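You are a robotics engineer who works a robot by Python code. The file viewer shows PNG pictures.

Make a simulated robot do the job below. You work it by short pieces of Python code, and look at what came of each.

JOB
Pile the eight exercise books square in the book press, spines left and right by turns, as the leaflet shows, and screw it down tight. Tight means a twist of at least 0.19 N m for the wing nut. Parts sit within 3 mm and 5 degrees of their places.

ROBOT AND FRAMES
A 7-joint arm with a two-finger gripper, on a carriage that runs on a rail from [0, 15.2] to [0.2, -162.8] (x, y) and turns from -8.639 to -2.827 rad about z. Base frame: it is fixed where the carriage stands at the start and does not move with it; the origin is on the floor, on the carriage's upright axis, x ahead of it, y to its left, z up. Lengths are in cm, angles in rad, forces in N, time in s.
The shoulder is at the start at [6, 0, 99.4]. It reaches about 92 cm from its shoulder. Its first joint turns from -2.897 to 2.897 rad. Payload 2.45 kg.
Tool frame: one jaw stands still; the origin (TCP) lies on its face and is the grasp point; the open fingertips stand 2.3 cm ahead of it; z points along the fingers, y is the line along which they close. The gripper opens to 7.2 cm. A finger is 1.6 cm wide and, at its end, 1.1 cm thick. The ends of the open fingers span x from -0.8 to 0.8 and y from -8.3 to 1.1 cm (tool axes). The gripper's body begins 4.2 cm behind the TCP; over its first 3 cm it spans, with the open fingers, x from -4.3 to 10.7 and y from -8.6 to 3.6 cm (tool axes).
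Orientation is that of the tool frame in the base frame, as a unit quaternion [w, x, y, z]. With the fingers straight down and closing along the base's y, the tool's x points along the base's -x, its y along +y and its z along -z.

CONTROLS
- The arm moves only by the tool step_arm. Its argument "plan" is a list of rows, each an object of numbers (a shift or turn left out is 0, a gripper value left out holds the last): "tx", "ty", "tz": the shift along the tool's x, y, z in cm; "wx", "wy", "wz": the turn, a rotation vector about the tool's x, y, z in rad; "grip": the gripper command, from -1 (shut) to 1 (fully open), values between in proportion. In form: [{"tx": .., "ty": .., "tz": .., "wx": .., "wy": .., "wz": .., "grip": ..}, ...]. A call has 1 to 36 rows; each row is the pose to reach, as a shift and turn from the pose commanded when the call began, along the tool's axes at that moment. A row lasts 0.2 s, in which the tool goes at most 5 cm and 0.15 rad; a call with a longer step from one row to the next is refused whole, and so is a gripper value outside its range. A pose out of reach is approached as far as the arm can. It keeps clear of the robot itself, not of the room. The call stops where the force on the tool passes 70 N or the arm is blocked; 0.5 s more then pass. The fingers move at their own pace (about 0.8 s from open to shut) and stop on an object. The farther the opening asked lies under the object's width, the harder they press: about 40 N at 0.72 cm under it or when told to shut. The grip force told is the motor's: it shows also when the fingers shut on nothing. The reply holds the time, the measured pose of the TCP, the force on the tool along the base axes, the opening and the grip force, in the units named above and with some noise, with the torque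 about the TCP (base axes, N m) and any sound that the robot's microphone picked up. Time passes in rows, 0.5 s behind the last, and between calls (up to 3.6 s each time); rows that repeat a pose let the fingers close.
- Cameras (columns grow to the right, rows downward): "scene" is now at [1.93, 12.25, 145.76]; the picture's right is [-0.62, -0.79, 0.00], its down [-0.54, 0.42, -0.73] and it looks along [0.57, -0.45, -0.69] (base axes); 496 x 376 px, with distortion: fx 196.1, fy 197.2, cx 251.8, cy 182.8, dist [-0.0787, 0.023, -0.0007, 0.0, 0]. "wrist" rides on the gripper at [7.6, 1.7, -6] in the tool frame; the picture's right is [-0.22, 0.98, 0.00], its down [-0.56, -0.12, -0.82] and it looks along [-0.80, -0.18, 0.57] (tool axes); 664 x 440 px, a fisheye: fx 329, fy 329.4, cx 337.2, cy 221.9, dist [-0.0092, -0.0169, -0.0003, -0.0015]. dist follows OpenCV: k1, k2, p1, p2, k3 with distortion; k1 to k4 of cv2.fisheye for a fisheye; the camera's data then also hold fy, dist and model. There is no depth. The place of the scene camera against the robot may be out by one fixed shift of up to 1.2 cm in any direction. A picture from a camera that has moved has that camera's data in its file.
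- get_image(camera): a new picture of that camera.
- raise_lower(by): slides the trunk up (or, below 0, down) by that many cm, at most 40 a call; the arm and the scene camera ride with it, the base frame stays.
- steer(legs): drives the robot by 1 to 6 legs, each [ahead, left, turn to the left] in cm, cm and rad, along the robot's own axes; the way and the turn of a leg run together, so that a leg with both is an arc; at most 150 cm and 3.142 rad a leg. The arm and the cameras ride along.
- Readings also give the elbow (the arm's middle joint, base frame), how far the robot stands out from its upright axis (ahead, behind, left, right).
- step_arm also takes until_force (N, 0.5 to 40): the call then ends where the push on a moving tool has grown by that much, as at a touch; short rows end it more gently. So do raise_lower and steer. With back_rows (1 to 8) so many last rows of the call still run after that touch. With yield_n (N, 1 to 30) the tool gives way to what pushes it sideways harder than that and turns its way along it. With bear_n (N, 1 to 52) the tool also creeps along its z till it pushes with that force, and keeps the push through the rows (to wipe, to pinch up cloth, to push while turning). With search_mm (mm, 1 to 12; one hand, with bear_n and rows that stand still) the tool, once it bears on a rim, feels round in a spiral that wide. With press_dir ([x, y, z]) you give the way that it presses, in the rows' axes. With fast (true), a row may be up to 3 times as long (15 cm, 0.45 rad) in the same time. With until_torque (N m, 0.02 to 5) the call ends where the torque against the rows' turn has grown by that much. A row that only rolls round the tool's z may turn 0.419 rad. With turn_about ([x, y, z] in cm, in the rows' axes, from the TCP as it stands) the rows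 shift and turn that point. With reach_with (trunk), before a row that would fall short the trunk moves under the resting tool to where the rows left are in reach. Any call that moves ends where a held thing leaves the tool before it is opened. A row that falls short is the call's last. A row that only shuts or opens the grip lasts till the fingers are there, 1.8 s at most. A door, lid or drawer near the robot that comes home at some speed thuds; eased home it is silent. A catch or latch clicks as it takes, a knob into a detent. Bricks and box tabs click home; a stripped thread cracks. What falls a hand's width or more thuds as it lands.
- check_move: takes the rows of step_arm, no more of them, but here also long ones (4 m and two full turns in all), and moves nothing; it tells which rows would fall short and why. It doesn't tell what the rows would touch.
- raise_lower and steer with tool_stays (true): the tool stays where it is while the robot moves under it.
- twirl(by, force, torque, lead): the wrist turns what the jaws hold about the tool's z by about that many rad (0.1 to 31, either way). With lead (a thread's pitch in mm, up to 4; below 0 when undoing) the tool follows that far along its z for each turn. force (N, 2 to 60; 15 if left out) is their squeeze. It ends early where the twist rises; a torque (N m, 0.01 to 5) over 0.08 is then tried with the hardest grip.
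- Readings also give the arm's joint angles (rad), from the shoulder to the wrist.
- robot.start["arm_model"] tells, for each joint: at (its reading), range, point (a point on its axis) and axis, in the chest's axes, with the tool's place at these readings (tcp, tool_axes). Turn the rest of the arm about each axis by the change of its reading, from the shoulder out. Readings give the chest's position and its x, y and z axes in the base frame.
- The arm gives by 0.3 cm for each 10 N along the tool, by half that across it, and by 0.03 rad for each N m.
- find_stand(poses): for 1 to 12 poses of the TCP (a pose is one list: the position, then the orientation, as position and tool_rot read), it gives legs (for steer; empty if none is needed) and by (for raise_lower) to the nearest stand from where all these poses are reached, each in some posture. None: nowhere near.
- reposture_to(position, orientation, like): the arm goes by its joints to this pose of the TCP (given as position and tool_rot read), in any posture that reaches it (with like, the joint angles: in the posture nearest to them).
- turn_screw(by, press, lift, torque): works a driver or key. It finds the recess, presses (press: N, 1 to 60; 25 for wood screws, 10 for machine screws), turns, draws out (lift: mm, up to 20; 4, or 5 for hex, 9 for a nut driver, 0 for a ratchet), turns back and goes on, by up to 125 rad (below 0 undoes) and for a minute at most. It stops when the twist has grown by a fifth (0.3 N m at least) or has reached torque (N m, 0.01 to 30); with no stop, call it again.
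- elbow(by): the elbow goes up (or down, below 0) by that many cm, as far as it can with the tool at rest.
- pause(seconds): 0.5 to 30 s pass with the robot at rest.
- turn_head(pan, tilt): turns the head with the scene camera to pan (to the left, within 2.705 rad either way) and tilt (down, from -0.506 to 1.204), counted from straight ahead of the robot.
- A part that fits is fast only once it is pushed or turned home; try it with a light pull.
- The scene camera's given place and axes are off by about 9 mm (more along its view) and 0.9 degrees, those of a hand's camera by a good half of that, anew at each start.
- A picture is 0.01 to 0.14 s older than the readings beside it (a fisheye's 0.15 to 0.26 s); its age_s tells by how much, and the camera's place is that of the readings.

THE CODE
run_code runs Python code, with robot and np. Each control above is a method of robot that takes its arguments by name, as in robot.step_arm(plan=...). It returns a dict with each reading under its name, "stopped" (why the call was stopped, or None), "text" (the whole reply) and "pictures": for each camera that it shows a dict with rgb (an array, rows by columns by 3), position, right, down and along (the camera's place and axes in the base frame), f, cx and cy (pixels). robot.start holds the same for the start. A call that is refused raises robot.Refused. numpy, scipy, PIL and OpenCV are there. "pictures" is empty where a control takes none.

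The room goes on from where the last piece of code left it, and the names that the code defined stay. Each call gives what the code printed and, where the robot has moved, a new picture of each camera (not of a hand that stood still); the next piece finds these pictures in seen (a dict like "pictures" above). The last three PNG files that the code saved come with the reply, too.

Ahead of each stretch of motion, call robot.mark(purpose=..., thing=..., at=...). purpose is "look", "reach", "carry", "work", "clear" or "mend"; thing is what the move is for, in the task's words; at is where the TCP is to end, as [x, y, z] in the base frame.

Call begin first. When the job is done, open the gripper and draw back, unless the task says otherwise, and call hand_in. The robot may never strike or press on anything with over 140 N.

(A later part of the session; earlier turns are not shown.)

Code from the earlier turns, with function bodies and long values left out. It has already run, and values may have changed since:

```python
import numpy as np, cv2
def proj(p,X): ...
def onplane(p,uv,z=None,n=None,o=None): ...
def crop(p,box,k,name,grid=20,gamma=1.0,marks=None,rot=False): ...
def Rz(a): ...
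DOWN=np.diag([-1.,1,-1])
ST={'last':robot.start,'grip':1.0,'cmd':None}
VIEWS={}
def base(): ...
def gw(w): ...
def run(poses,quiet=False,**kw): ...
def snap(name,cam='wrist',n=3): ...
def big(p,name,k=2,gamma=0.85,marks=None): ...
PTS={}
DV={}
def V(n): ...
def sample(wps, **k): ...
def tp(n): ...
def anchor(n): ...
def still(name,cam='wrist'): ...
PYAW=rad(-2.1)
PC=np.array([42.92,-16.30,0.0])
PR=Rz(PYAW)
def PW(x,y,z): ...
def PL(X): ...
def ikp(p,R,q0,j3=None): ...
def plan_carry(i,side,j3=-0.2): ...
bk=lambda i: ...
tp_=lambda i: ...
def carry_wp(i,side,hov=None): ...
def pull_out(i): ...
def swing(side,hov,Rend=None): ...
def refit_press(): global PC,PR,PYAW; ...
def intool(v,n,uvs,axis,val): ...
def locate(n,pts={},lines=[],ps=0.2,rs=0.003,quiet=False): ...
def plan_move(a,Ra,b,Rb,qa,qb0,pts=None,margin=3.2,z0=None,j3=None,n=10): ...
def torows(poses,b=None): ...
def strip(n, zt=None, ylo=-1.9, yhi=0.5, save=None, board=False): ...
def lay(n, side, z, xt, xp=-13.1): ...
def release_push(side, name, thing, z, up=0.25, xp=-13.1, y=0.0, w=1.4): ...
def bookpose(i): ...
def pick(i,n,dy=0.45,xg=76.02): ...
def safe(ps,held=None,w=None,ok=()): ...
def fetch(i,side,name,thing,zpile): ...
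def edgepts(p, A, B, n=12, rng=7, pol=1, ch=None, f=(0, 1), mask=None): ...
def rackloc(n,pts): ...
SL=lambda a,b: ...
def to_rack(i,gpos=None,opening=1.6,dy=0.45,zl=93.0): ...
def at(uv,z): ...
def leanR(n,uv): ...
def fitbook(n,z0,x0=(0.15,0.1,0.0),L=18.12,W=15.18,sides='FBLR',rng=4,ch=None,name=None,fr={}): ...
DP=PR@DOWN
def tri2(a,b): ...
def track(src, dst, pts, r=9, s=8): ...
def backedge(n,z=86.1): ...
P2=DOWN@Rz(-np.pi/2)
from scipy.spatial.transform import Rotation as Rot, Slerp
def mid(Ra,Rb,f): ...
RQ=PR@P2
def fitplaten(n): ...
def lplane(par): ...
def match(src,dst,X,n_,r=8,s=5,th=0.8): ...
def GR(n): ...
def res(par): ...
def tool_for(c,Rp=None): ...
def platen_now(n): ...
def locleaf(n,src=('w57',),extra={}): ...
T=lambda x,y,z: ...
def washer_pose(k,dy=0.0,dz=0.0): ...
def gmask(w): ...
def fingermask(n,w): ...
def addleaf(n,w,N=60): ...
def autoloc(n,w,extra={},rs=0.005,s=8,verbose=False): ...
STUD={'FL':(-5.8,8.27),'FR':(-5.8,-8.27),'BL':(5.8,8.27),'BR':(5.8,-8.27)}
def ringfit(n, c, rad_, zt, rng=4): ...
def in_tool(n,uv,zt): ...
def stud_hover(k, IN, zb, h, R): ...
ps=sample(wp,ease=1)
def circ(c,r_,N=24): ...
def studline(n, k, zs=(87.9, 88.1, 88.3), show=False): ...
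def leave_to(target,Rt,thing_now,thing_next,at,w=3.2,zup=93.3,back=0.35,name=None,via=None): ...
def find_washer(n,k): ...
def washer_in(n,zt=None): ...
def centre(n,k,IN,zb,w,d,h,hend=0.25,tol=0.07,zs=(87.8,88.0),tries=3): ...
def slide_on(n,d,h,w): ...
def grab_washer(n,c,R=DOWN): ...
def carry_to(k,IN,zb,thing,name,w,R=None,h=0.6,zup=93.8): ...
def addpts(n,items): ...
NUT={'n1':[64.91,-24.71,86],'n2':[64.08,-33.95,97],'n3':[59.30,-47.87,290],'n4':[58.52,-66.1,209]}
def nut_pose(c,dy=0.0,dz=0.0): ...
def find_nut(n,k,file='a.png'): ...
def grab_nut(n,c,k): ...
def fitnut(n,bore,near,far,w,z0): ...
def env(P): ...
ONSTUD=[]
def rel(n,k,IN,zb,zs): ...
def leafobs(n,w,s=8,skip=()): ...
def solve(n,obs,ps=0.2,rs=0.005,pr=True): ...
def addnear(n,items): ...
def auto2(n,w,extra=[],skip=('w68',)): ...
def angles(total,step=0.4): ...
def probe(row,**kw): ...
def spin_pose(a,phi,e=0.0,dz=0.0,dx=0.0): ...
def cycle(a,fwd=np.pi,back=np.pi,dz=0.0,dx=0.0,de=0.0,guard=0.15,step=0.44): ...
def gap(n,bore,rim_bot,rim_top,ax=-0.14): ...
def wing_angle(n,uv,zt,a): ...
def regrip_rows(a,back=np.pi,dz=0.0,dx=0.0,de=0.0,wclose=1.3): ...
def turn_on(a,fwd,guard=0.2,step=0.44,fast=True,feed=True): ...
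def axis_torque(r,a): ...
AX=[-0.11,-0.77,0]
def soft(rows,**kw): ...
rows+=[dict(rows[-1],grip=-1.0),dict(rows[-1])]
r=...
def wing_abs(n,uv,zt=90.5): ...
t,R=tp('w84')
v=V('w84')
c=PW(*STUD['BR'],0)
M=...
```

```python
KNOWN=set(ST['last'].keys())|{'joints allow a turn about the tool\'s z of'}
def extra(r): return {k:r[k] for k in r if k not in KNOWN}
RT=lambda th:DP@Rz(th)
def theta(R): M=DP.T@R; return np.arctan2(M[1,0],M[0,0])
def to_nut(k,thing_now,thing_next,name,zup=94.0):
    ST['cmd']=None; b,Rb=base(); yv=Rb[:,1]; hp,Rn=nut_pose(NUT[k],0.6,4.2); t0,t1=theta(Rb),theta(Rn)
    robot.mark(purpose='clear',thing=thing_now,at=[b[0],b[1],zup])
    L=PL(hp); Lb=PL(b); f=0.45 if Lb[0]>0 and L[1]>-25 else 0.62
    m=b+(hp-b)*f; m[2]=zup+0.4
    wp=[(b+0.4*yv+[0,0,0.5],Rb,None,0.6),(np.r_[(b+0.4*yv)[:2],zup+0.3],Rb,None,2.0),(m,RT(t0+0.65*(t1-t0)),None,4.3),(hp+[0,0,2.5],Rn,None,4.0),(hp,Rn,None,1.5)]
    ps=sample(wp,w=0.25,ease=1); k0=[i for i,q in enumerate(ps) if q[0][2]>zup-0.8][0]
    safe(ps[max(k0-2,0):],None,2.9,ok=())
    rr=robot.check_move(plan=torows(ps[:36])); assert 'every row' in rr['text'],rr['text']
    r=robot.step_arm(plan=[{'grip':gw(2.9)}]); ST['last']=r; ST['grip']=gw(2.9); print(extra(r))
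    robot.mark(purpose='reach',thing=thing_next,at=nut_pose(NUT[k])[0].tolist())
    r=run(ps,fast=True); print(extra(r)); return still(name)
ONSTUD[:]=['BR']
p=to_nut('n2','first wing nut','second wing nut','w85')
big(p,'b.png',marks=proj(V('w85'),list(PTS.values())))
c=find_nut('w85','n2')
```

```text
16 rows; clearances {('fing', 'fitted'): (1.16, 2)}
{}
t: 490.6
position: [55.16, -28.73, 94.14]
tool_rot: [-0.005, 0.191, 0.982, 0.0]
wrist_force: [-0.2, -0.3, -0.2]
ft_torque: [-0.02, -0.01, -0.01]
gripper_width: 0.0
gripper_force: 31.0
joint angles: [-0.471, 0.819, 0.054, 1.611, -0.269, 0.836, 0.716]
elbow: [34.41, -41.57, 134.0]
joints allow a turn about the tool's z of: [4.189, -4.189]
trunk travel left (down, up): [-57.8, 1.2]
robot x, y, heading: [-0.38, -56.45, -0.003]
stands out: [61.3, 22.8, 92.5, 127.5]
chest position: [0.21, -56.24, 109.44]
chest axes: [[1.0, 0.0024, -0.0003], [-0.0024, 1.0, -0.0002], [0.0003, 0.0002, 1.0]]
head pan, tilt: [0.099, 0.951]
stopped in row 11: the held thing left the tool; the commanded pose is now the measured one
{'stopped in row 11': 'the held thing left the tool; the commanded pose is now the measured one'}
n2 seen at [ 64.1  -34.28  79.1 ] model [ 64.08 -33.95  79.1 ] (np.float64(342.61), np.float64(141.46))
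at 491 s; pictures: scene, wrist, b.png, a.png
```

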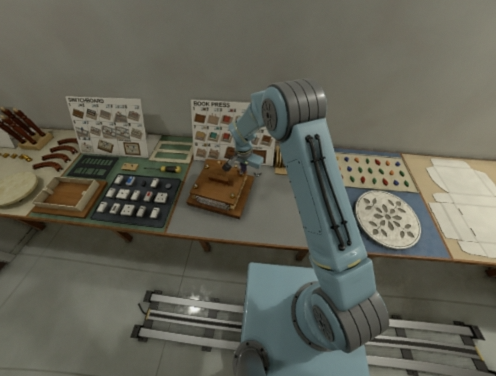

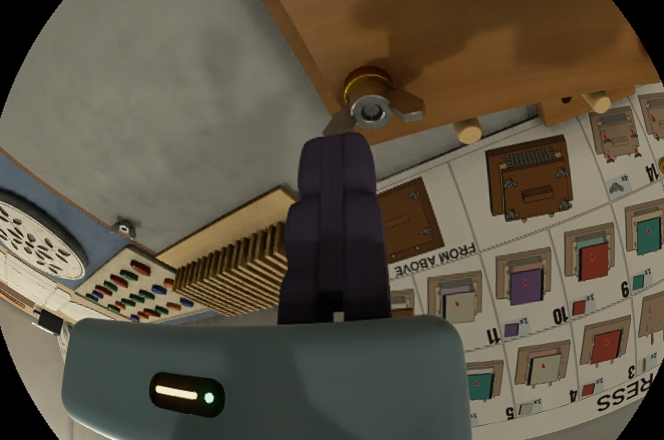

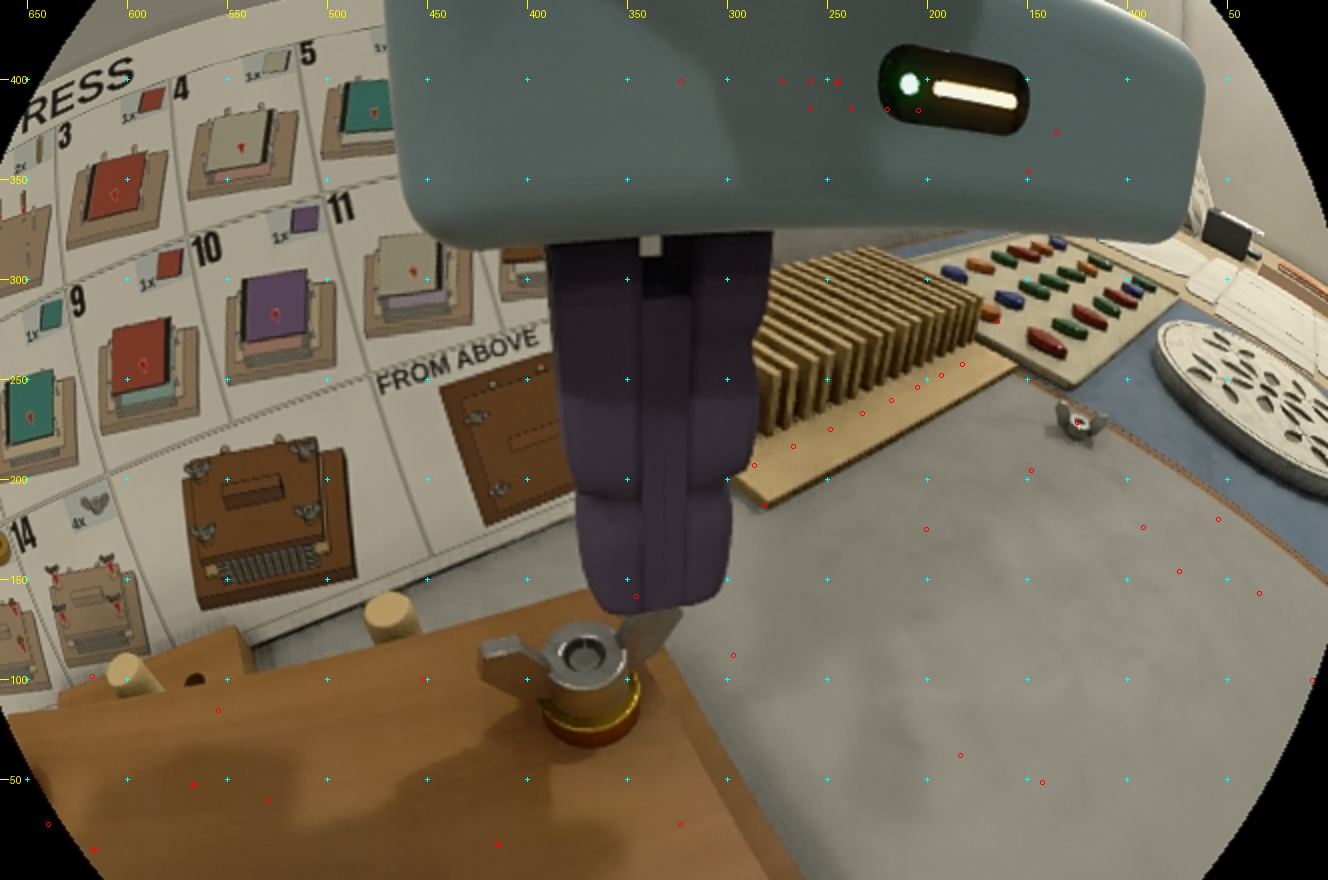

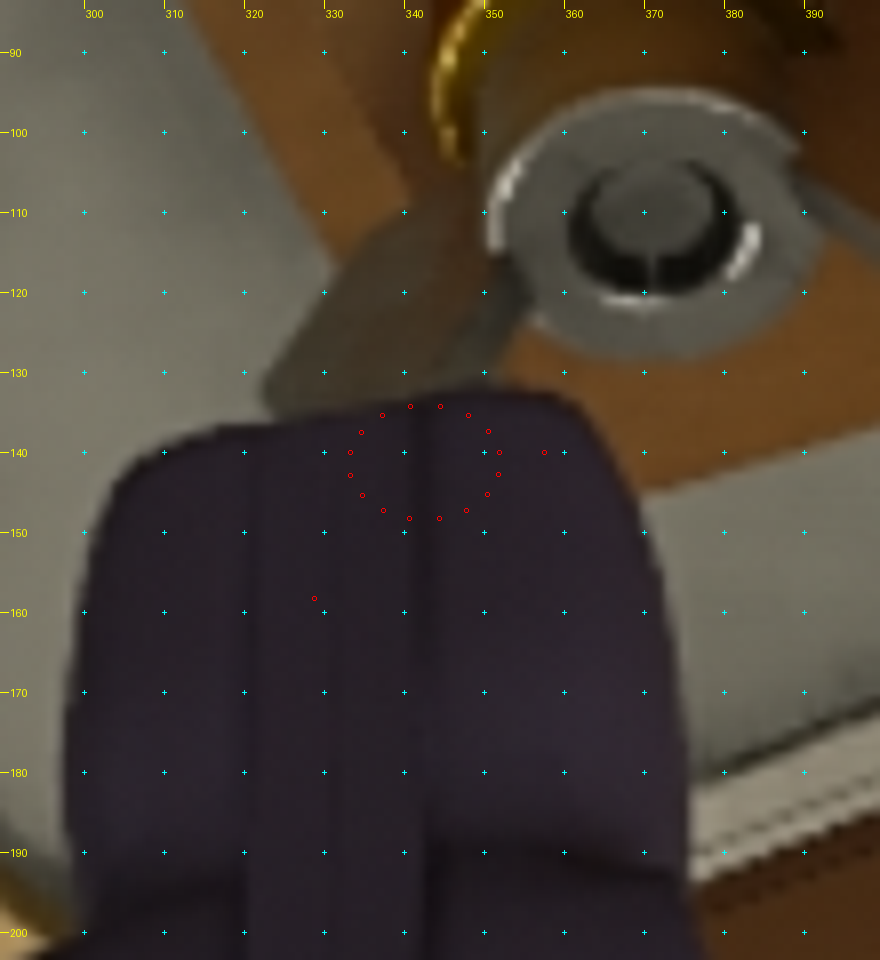

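```python
s=snap('s85','scene'); crop(s,(160,140,340,250),7,'a.png',grid=20,gamma=0.8)
crop(VIEWS['s60'],(160,140,340,250),7,'b.png',grid=20,gamma=0.8)
print([(PL(q[0]).round(1).tolist(),round(theta(q[1]),2),q[2]) for q in ps][:3] if False else '')
v=V('w85'); crop(v,(330,0,664,170),4,'c.png',grid=20,gamma=0.8,marks=proj(v,[PTS[k] for k in ('hh_L','hh_R','blk_BR','blk_BL','blk_FR')]))
```

```text
at 491 s; pictures: a.png, b.png, c.png
```

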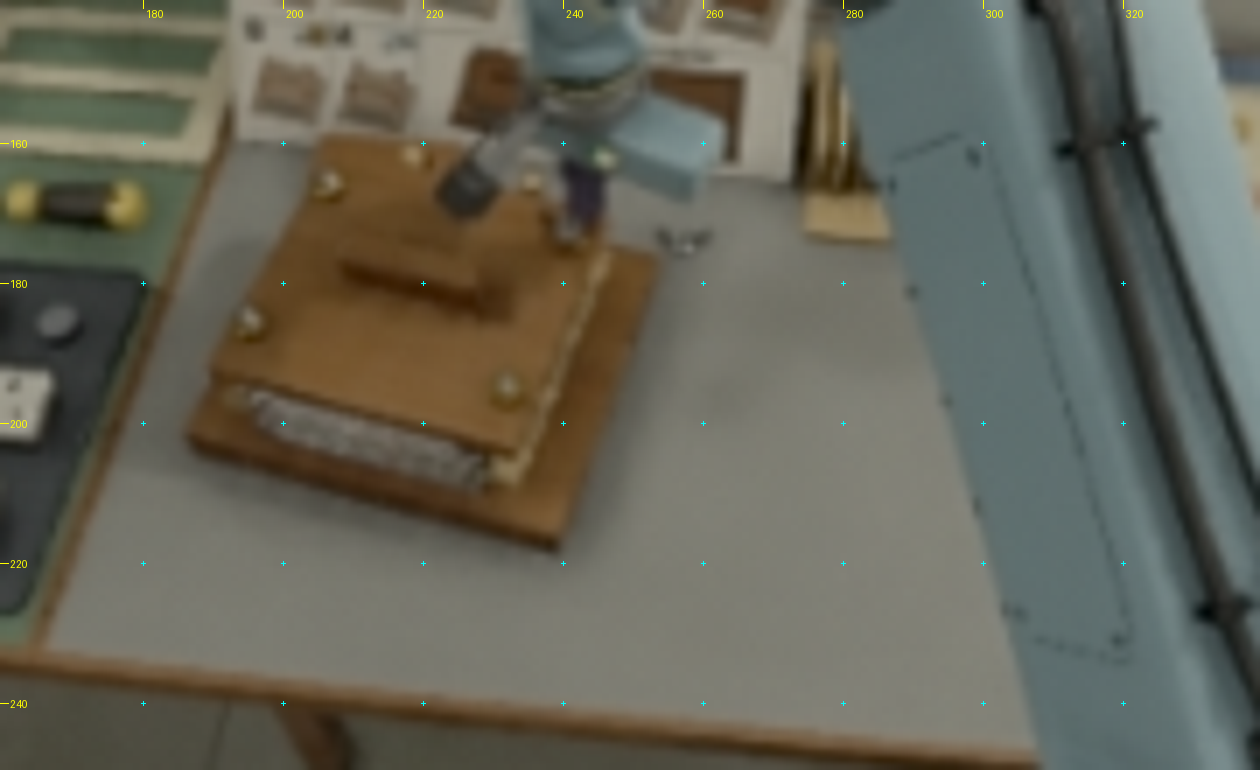

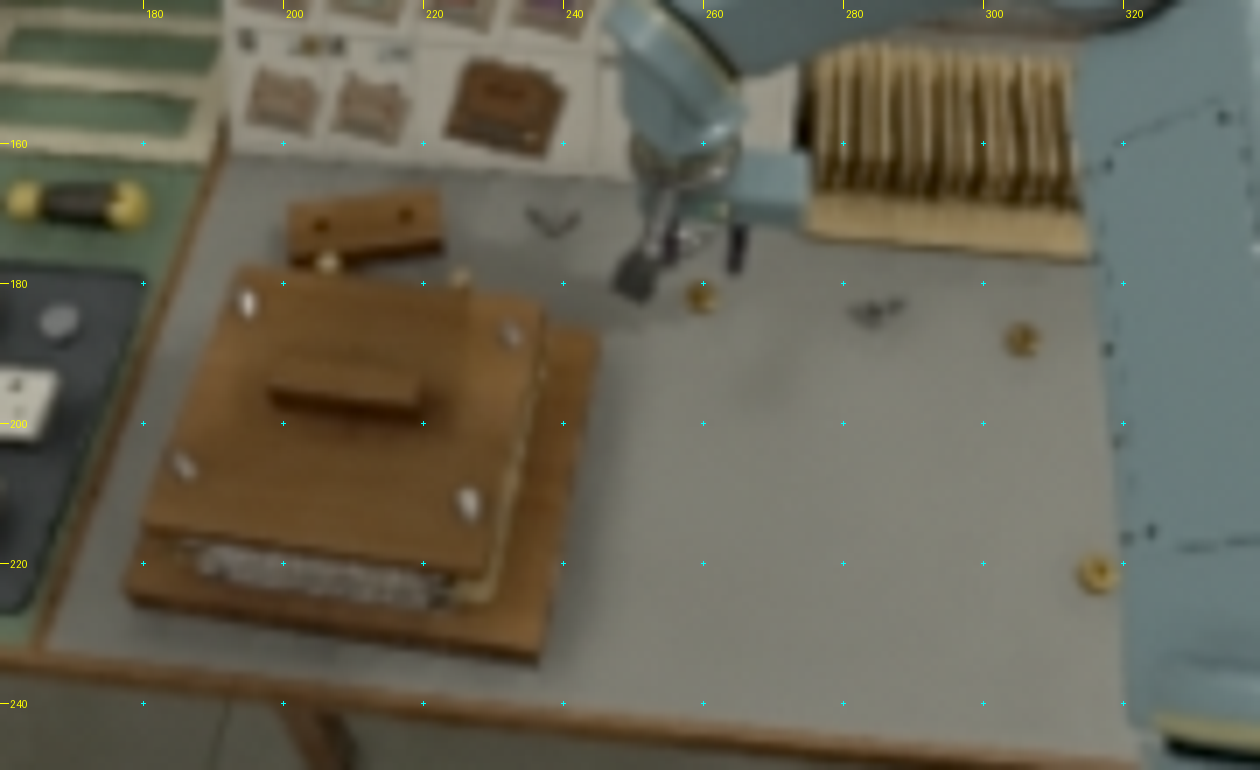

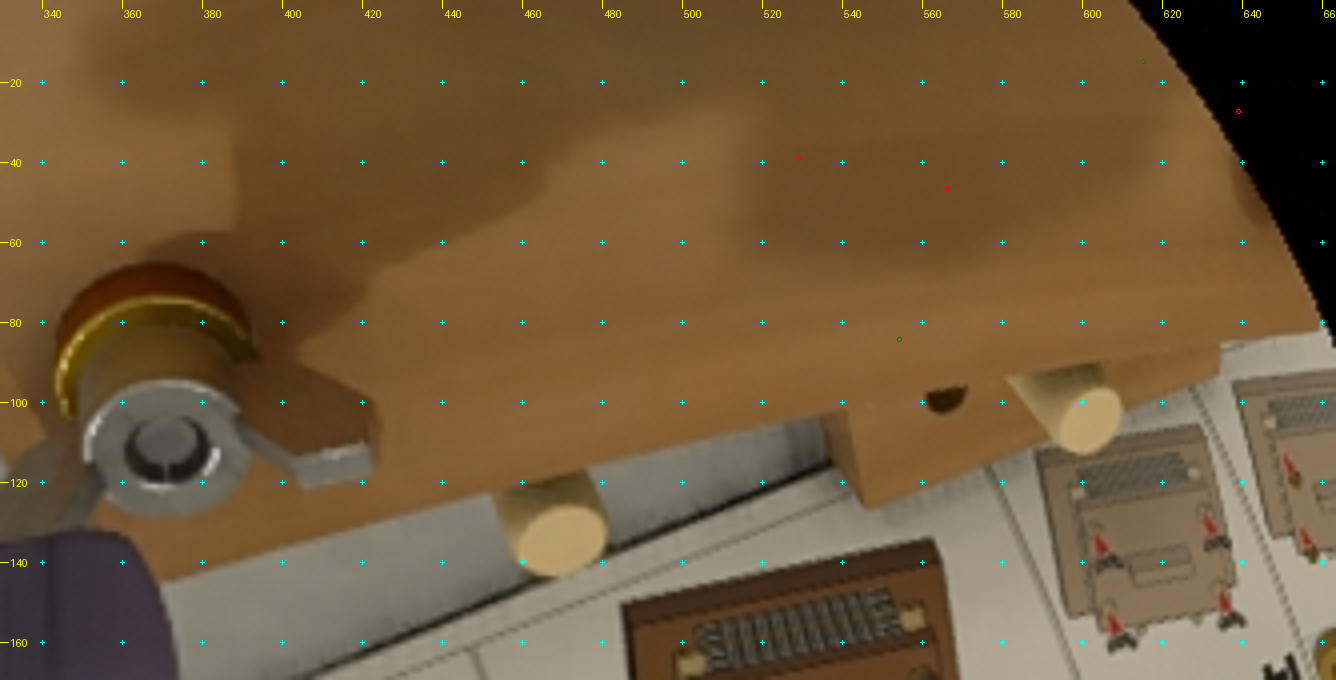

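```python
DV['w85']=np.zeros(6); v=V('w85')
solve('w85',[(PTS['rack_FL'],(281.5,184.5),1.0),(np.r_[NUT['n4'][:2],79.1],(123.5,227),1.0)],ps=0.1,rs=0.003); v=V('w85')
P=lambda uv,z_:onplane(v,np.array(uv,float),z=z_).reshape(3)
nutc=P((371,112.5),89.49); pR=P((469.8,134.5),87.8); pL=P((601.8,104.7),87.8)
print(nutc.round(2),pR.round(2),pL.round(2),np.linalg.norm(pR-pL))
def fit2d(src,dst):
    src=np.array(src,float); dst=np.array(dst,float)[:,:2]; a=src-src.mean(0); b=dst-dst.mean(0)
    yaw=np.arctan2((a[:,0]*b[:,1]-a[:,1]*b[:,0]).sum(),(a*b).sum()); Rm=Rz(yaw)[:2,:2]; c=dst.mean(0)-Rm@src.mean(0)
    print('centre',c.round(2),'yaw deg %.2f'%np.degrees(yaw),'res',(src@Rm.T+c-dst).round(2).tolist()); return c,yaw
c1,y1=fit2d([(5.8,-8.27),(9.88,-4.25),(9.88,4.18)],[nutc,pR,pL])
print('block corner',P((546,126),80.15).round(2),'hole',P((566,98.5),80.15).round(2),'edge',P((633,93),80.15).round(2),'old',PTS['blk_BR'],PTS['hh_R'])
print('leaflet foot',P((410,167),78.2).round(2),P((535,117),78.2).round(2))
s=V('s85'); crop(VIEWS['s85'],(180,90,290,185),11,'a.png',grid=10,gamma=0.8); crop(VIEWS['s60'],(180,90,290,185),11,'b.png',grid=10,gamma=0.8)
print(PC,np.degrees(PYAW))
```

```text
w85 tool press [ 12.774 -12.234  94.166] shift [ 0.05 -0.05  0.06] [-1.4 -2.   0.3] far n 2 rms 0.64 near []
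[ 55.97 -27.71  89.49] [ 60.88 -24.49  87.8 ] [ 62.39 -16.21  87.8 ] 8.418149405692613
centre [ 51.91 -18.46] yaw deg -10.90 res [[0.07, 0.03], [-0.08, -0.01], [0.01, -0.02]]
block corner [ 70.75 -17.57  80.15] hole [ 68.51 -15.15  80.15] edge [70.77 -6.87 80.15] old [ 66.55  -15.98   80.025] [ 63.357 -14.258  80.193]
leaflet foot [ 71.19 -31.14  78.2 ] [ 71.22 -17.89  78.2 ]
[ 42.816 -16.282   0.   ] -2.060470452822955
at 491 s; pictures: a.png, b.png
```

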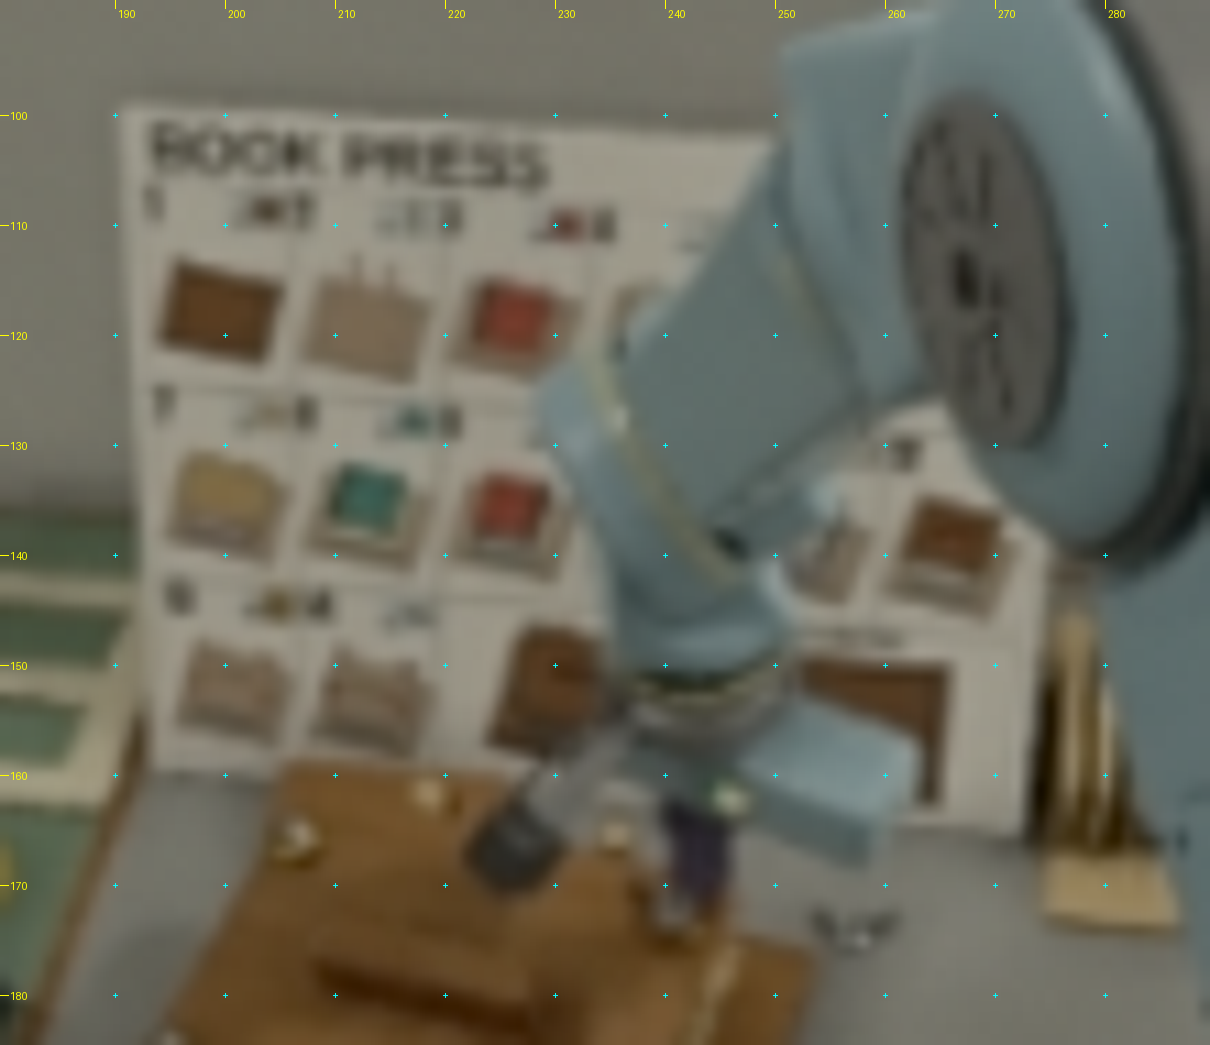

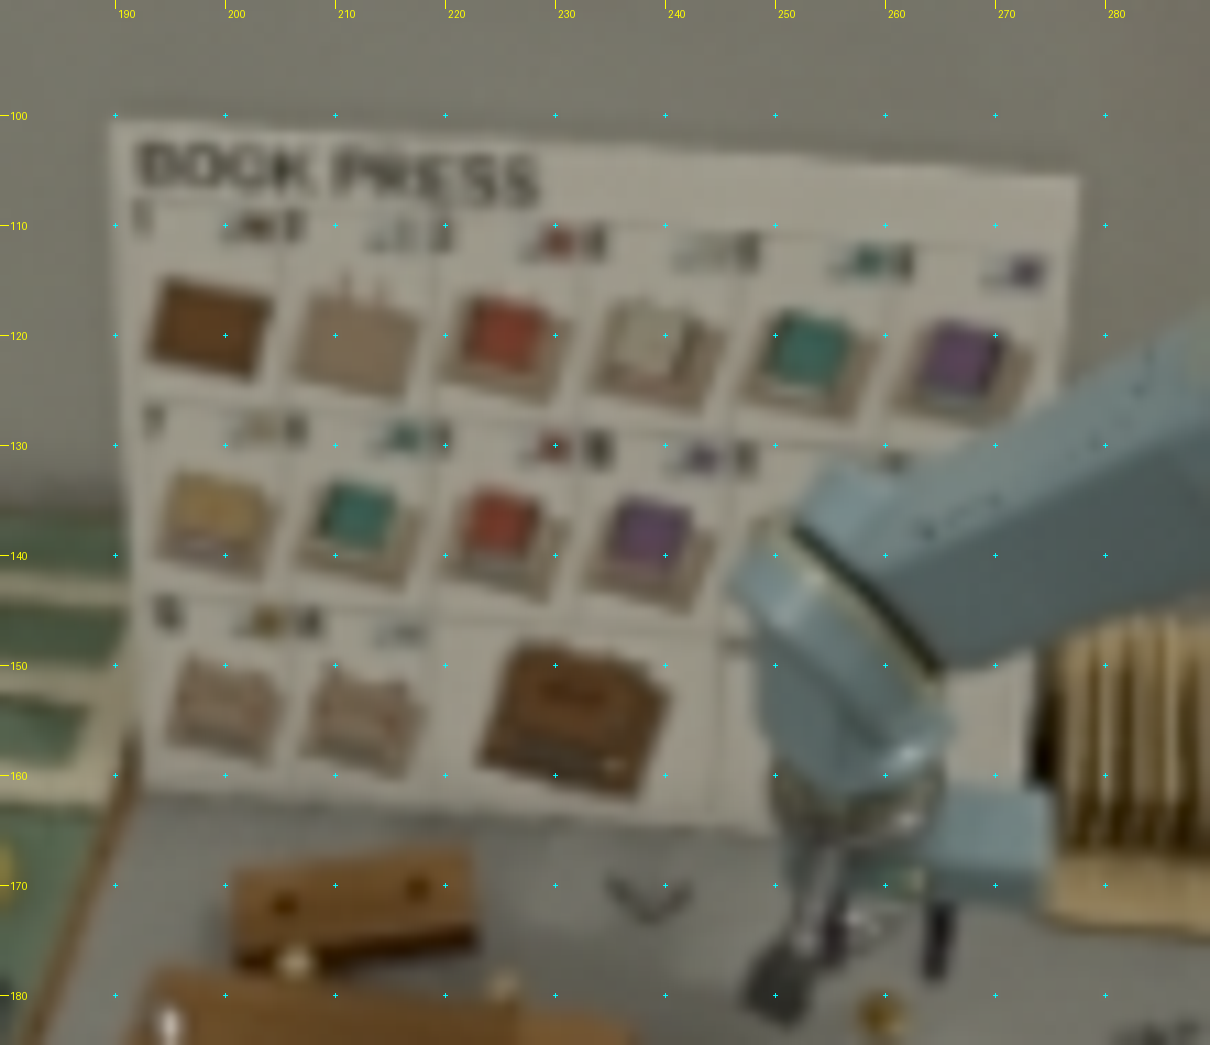

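```python
PC0,PYAW0,PR0=PC.copy(),PYAW,PR.copy()
PC1,PYAW1=np.r_[c1,0.0],y1; PR1=Rz(PYAW1)
W1=lambda x,y,z:PC1+PR1@np.array([x,y,z])
R1=PR1@P2
ST['cmd']=None; anchor('w85'); b,Rb=base(); G=gw(3.4); ST['grip']=G
gp=W1(-1.05,0.05,90.35); hov=W1(-1.7,0.05,95.0)
t0=theta(Rb); t1=theta(R1); print(t0,t1)
wp=[(b+[-0.3,1.0,1.0],RT(t0-0.15),G,1.5),((b+hov)/2+[0,0,0.9],RT((t0+t1)/2),G,2.5),(hov,R1,G,2.0)]
ps=sample(wp,w=0.145,ease=1); assert all(abs(q[2]-G)<1e-9 for q in ps),[q[2] for q in ps]
print(min(q[0][2] for q in ps),len(ps))
rr=robot.check_move(plan=torows(ps)); assert 'every row' in rr['text'],rr['text']
robot.mark(purpose='mend',thing='book press (slide it back to its place by the handle)',at=gp.tolist())
r=run(ps); p=still('w86')
M=np.array([W1(a*5.8,b_*8.27,89.36) for a in(-1,1) for b_ in(-1,1)]+[W1(a*9.1,b_*9.77,87.55) for a in(-1,1) for b_ in(-1,1)]+[W1(a,b_*4.5,90.2) for a in(-1,1) for b_ in(-1,1)]+[W1(9.88,s_*4.2,87.8) for s_ in(-1,1)])
big(p,'a.png',marks=proj(V('w86'),M))
```

```text
0.34981819485516547 -1.416495984528001
94.59579118789394 14
t 494.4 p [50.34, -17.86, 95.13] q [0.002, -0.636, 0.772, 0.003] F [-0.3, 0.2, 0.4] T [0.01, -0.01, 0.02] w 3.4 gf 0.1 J [-0.44  0.89  0.44  1.51 -0.71  0.98 -0.59]
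  >> joints allow a turn about the tool's z of: [5.585, -2.618]
at 495 s; pictures: scene, wrist, a.png
```

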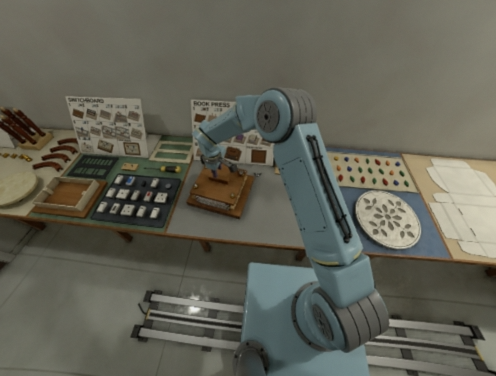

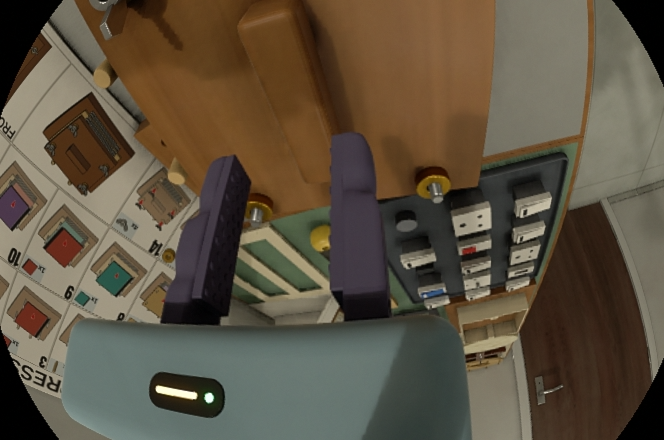

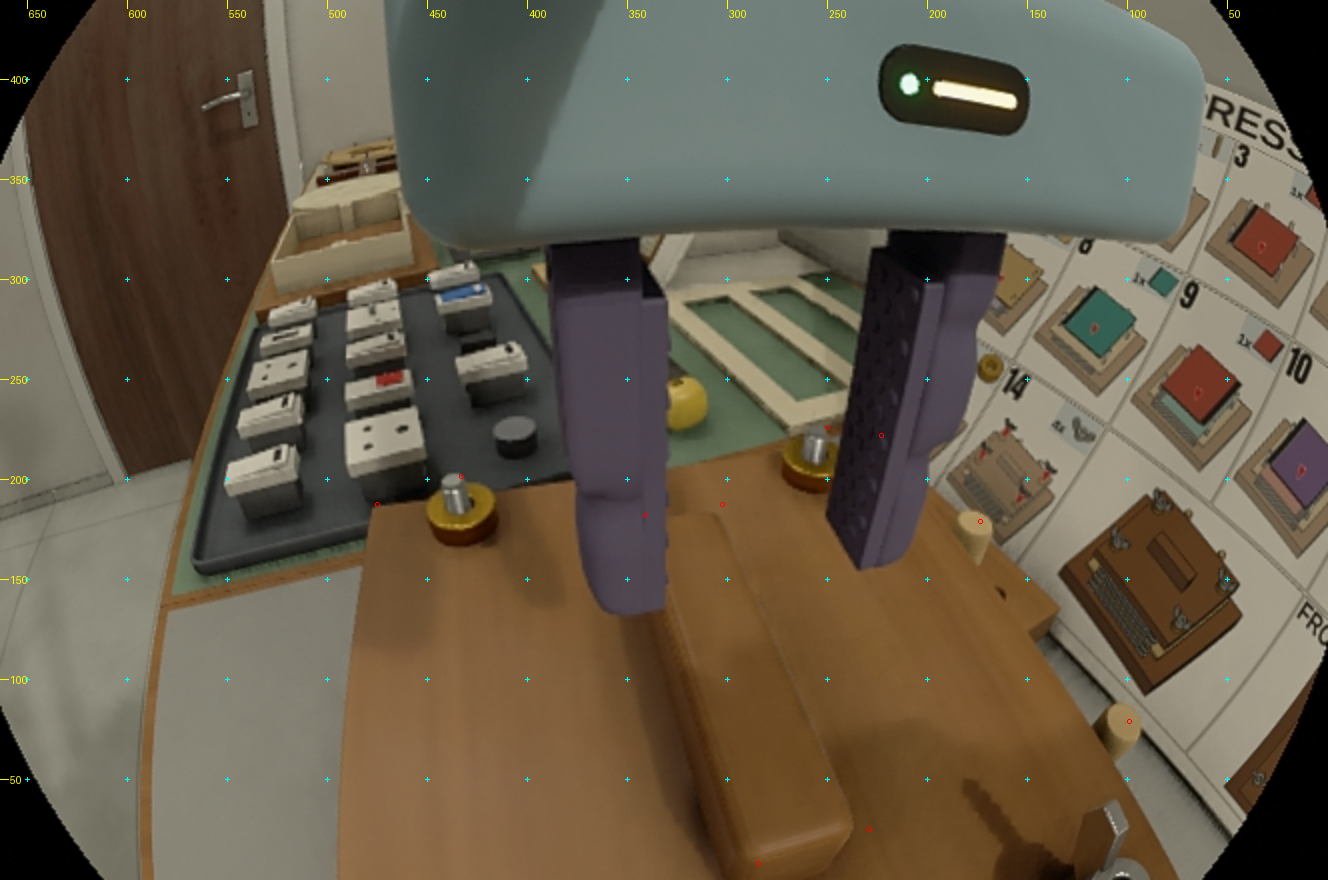

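```python
v=V('w86')
crop(v,(405,160,490,215),12,'a.png',grid=5,gamma=0.8,marks=proj(v,M))
crop(v,(80,50,285,240),6,'b.png',grid=10,gamma=0.8,marks=proj(v,M))
```

```text
at 495 s; pictures: a.png, b.png
```

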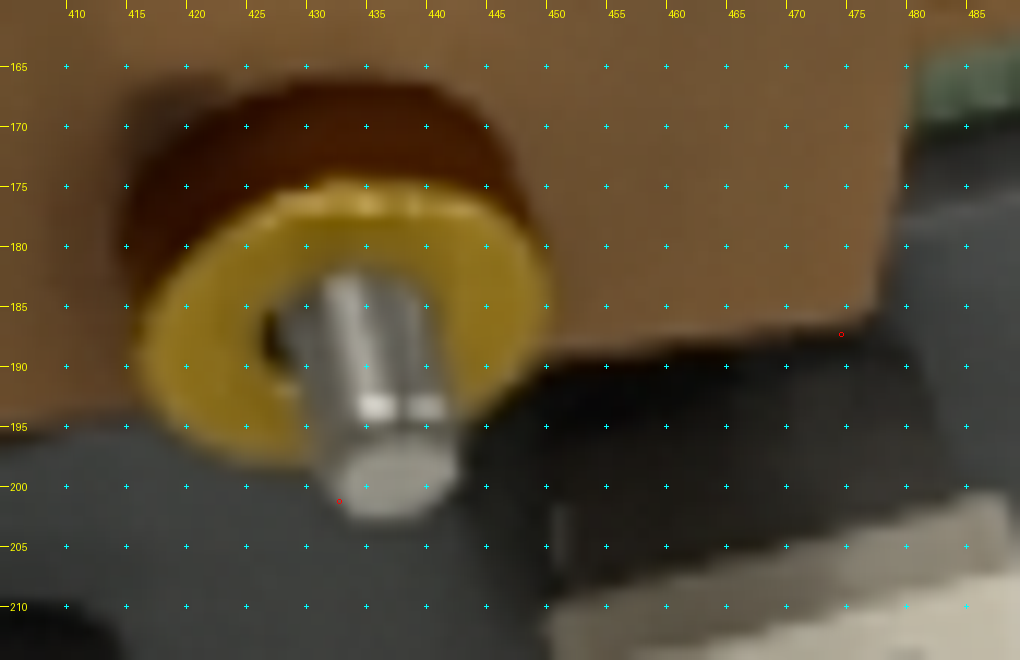

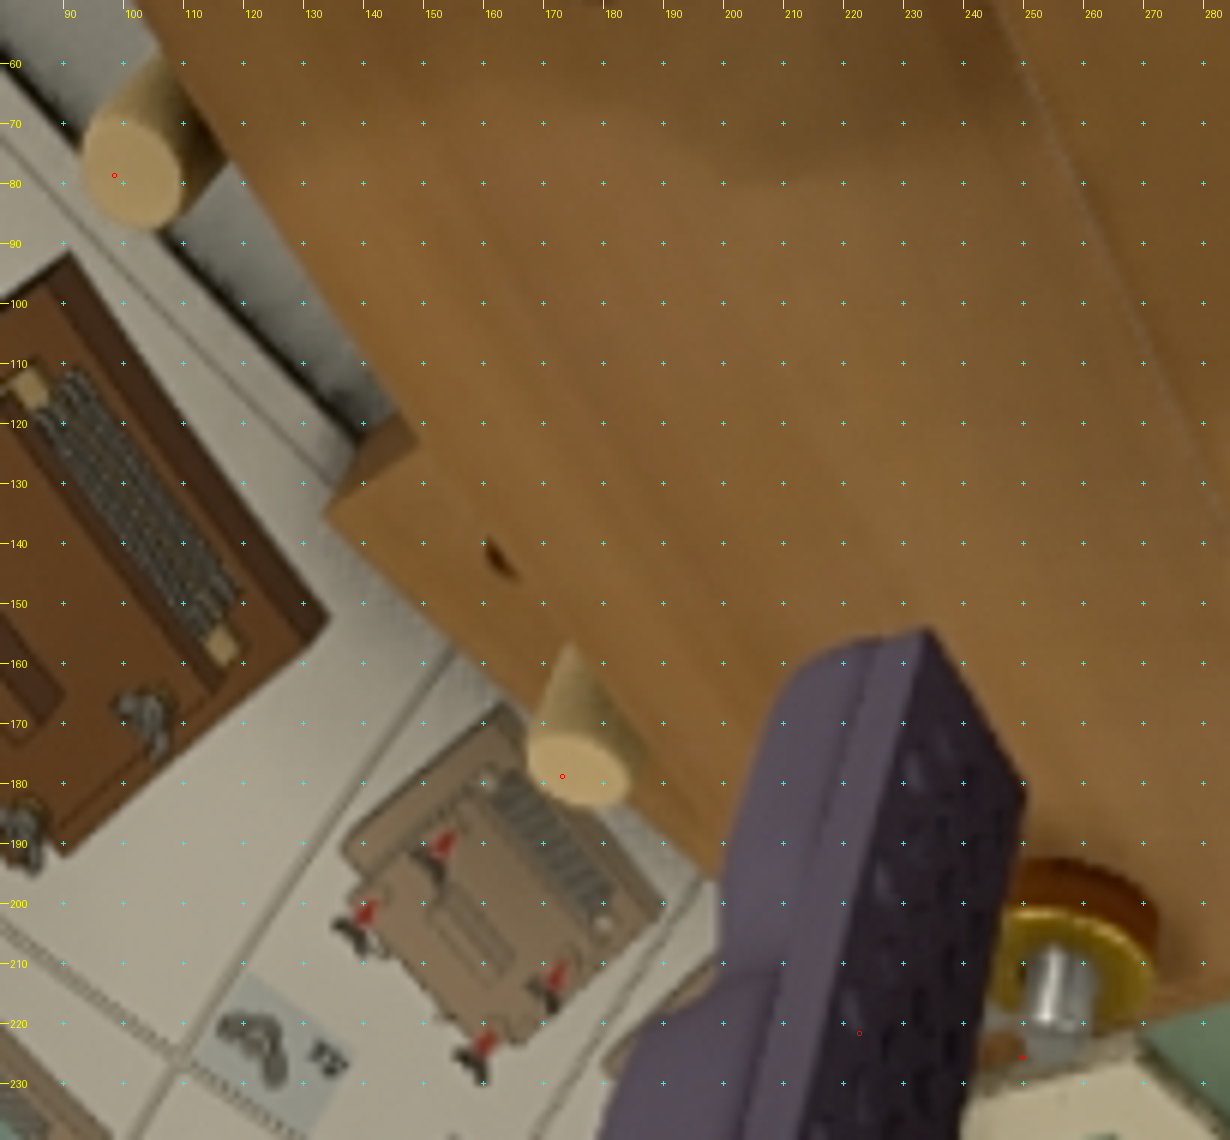

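```python
P=lambda uv,z_:onplane(V('w86'),np.array(uv,float),z=z_).reshape(3)
c2,y2=fit2d([(-5.8,8.27),(5.8,8.25),(9.88,4.18),(9.88,-4.25)],[P((437.6,199.4),89.36),P((255.5,224.3),89.36),P((176,177.7),87.8),P((101.4,78.3),87.8)])
PC1,PYAW1=np.r_[c2,0.0],y2; PR1=Rz(PYAW1); R1=PR1@P2
print('platen corner',(PR1.T@(P((477.2,186),87.55)-PC1)).round(2),'handle',[(PR1.T@(P(uv,90.2)-PC1)).round(2).tolist() for uv in ((238,27),(292,5),(304,182))])
anchor('w86'); G=gw(3.4); gp=W1(-1.0,0.05,90.35); off=PR1@np.array([-0.5,0,0])
wp=[(gp+off+[0,0,2.2],R1,G,1.8),(gp+off*0.9+[0,0,0.1],R1,G,1.2),(gp,R1,G,0.4)]
ps=sample(wp,ease=1)+[(gp,R1,-1.0)]*3
r=run(ps,until_force=12) if False else run(ps)
p=still('w87'); print(ST['last']['wrist_force'],ST['last']['ft_torque'])
```

```text
centre [ 51.65 -18.49] yaw deg -10.22 res [[-0.06, -0.01], [0.1, 0.02], [-0.02, 0.06], [-0.02, -0.07]]
platen corner [-8.91  9.84 87.55] handle [[0.92, -4.23, 90.2], [-1.08, -4.43, 90.2], [1.08, 4.18, 90.2]]
t 497.4 p [50.58, -18.18, 90.49] q [0.0, -0.641, 0.768, 0.001] F [-0.5, 0.4, -0.4] T [0.0, -0.05, -0.05] w 2.18 gf 39.4 J [-0.46  0.96  0.41  1.51 -0.73  0.9  -0.56]
  >> mean force: [0.38, 0.01, -0.02]
  >> joints allow a turn about the tool's z of: [5.585, -2.618]
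[-0.2, -0.3, 0.3] [0.0, 0.01, -0.01]
at 498 s; pictures: scene, wrist
```

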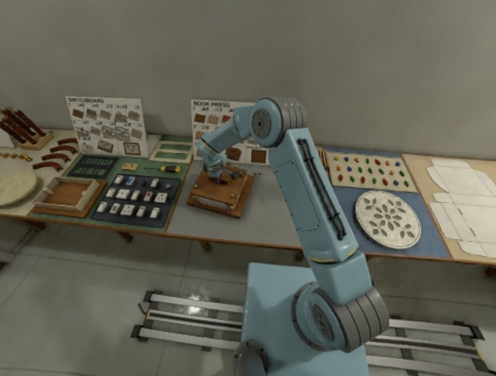

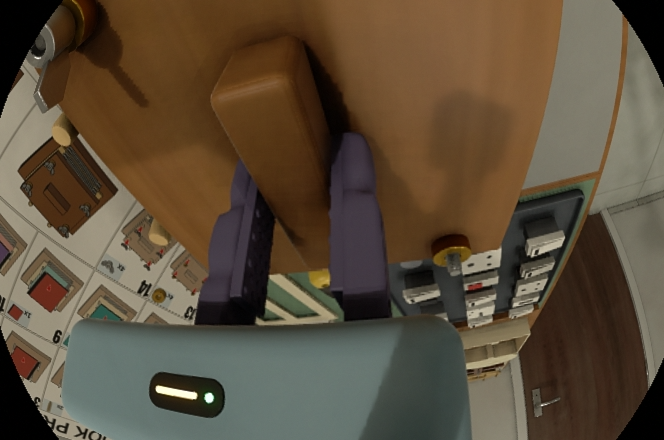

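```python
e=PW(-1.25,0.1,90.35)
ps=sample([(e,RQ,-1.0,0.5)],ease=2); assert all(q[2]==-1.0 for q in ps)
robot.mark(purpose='mend',thing='book press (slide it back to its place)',at=e.tolist())
r=run(ps,until_force=35); print(extra(r))
p=still('w88'); print(ST['last']['wrist_force'],ST['last']['ft_torque'])
big(p,'a.png',marks=proj(V('w88'),list(PTS.values())))
s=snap('s88','scene'); crop(s,(160,140,340,250),7,'b.png',grid=20,gamma=0.8)
```

```text
t 502.5 p [42.12, -16.34, 90.45] q [0.002, -0.691, 0.723, -0.002] F [17.0, -3.8, 0.9] T [-0.1, -0.07, -0.16] w 2.18 gf 39.7 J [-0.56  0.88  0.41  1.72 -0.74  0.76 -0.43]
  >> joints allow a turn about the tool's z of: [5.76, -2.793]
{}
[16.3, -3.7, 0.5] [0.0, -0.15, -0.22]
at 503 s; pictures: scene, wrist, a.png, b.png
```

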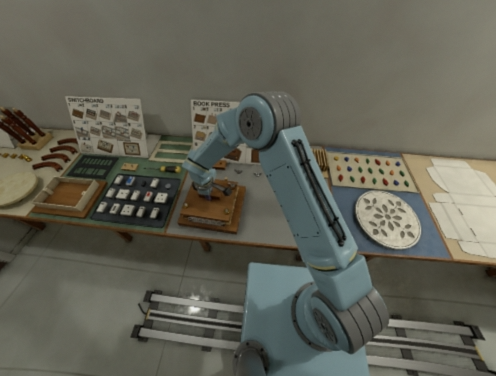

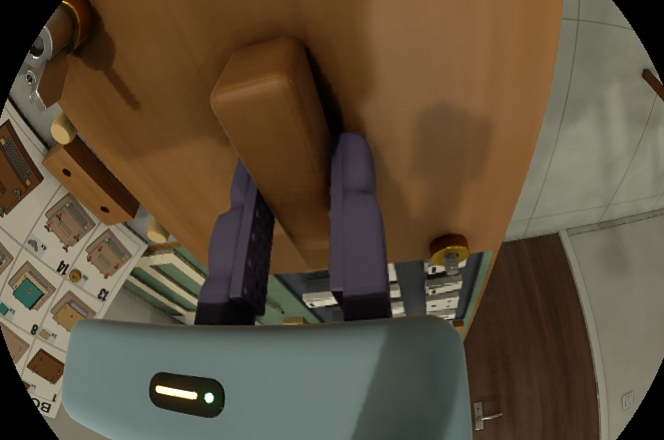

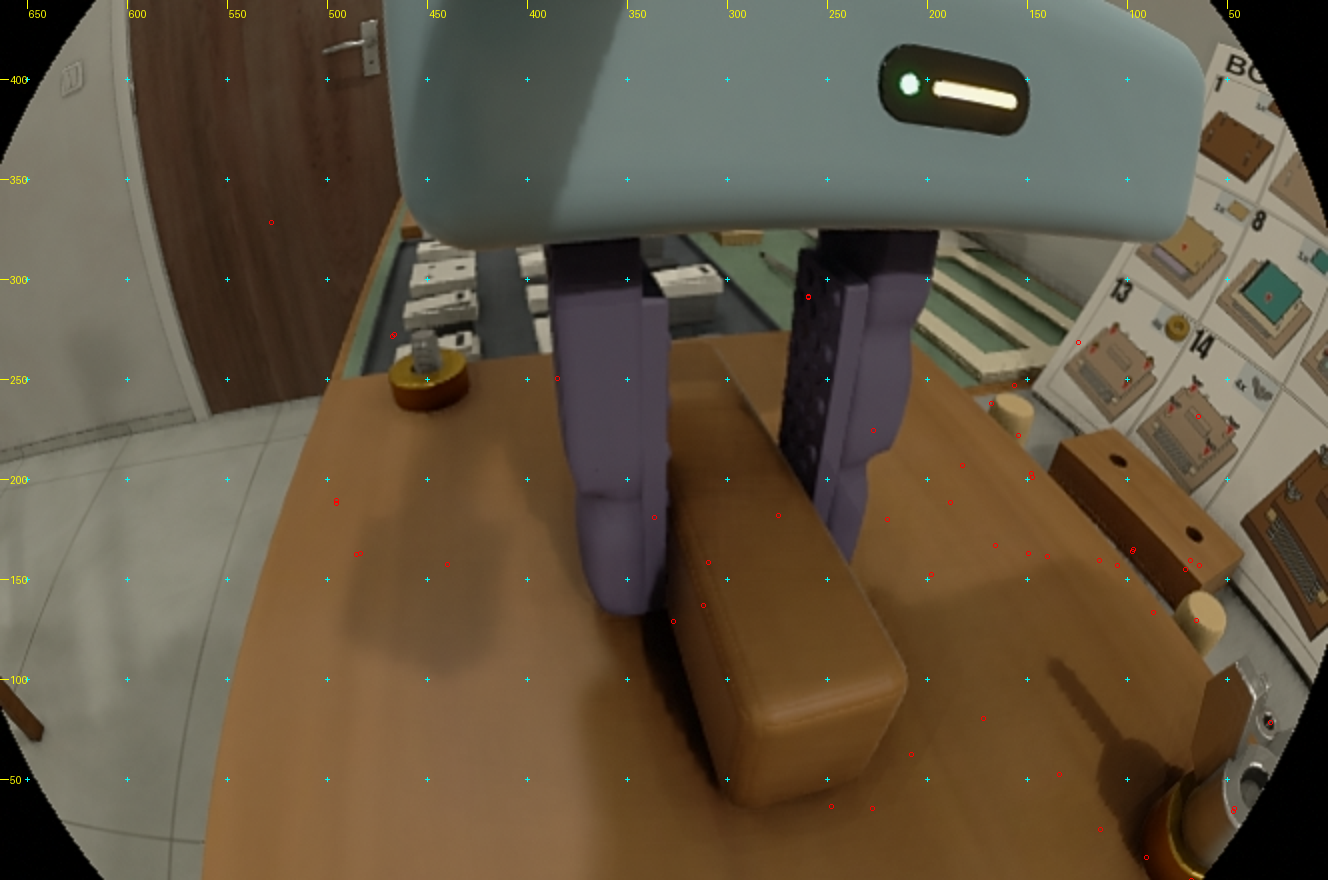

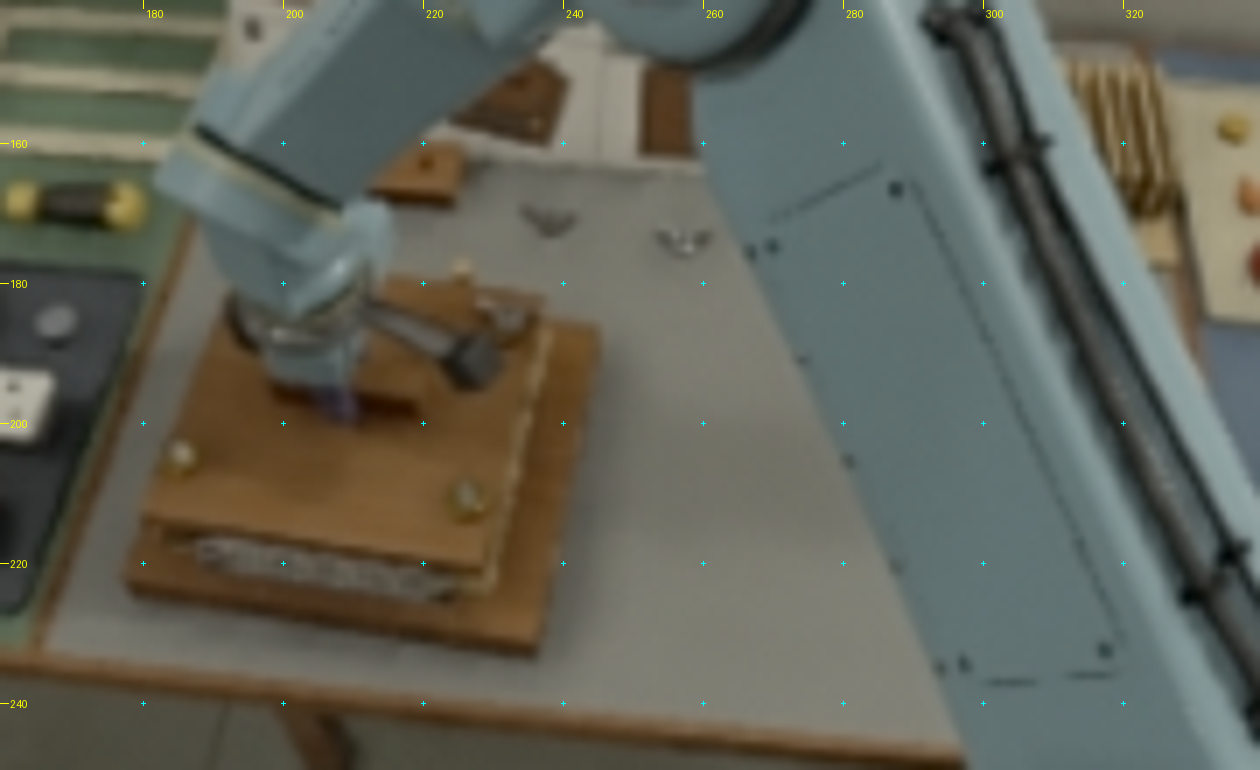

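```python
b,Rb=base(); d_=PR@np.array([0.45,-0.1,0])
r=run([(b+0.5*d_,Rb@Rz(0.003),-1.0),(b+d_,Rb@Rz(0.006),-1.0)])
v=V('w88'); print([onplane(v,np.array(uv,float),z=80.15).reshape(3)[:2].round(2).tolist() for uv in ((107,224.5),(42,163),(60,138),(135,217),(104,209),(66,172))])
G=gw(3.4); b,Rb=base()
r=run([(b,Rb,G)]); assert r['gripper_width']>3.2 and ST['grip']==G
P1R=DOWN@Rz(np.pi/2); hov=np.array([69.6,-12.2,88.5]); t0=theta(Rb); t1=theta(P1R)
wp=[(b+PR@[-0.4,0,0.5],Rb,G,0.6),(b+PR@[-0.4,0,4.4],Rb,G,2.0),(np.array([54.0,-14.5,95.5]),RT(t0+0.45*(t1-t0)),G,3.5),(np.array([65.5,-12.8,93.0]),RT(t0+0.9*(t1-t0)),G,3.5),(hov,P1R,G,2.0)]
ps=sample(wp,w=0.145,ease=1); assert all(abs(q[2]-G)<1e-9 for q in ps); print(len(ps))
_env2=env
def env(P):
    d=_env2(P); d['leaflet']=_env2(P-[1.5,0,0])['leaflet']; return d
safe(ps[4:],None,3.4)
rr=robot.check_move(plan=torows(ps[:36])); print(rr['text'])
```

```text
t 503.6 p [42.13, -16.33, 90.45] q [0.002, -0.691, 0.723, -0.002] F [7.9, -2.5, 0.0] T [0.1, -0.12, -0.43] w 2.18 gf 39.6 J [-0.56  0.88  0.41  1.72 -0.74  0.76 -0.44]
  >> joints allow a turn about the tool's z of: [5.76, -2.793]
[[70.38, -6.7], [70.5, -17.27], [65.03, -18.28], [65.28, -6.78], [68.24, -9.01], [68.23, -14.98]]
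t 504.6 p [42.13, -16.34, 90.41] q [0.0, -0.691, 0.723, 0.0] F [-0.1, -0.6, 0.2] T [0.0, 0.03, -0.01] w 3.36 gf 0.0 J [-0.56  0.89  0.42  1.72 -0.74  0.76 -0.44]
  >> mean force: [0.44, -0.15, -0.03]
  >> joints allow a turn about the tool's z of: [5.76, -2.793]
27
23 rows; clearances {}
would fall short: row 24, 25, 26, 27 (row 24: the arm is stretched; short by 1.2 cm and 0.087 rad; no clear posture reaches the last pose from here; with reach_with the robot looks for a place from which the rows are in reach)
at 505 s; pictures: scene, wrist
```

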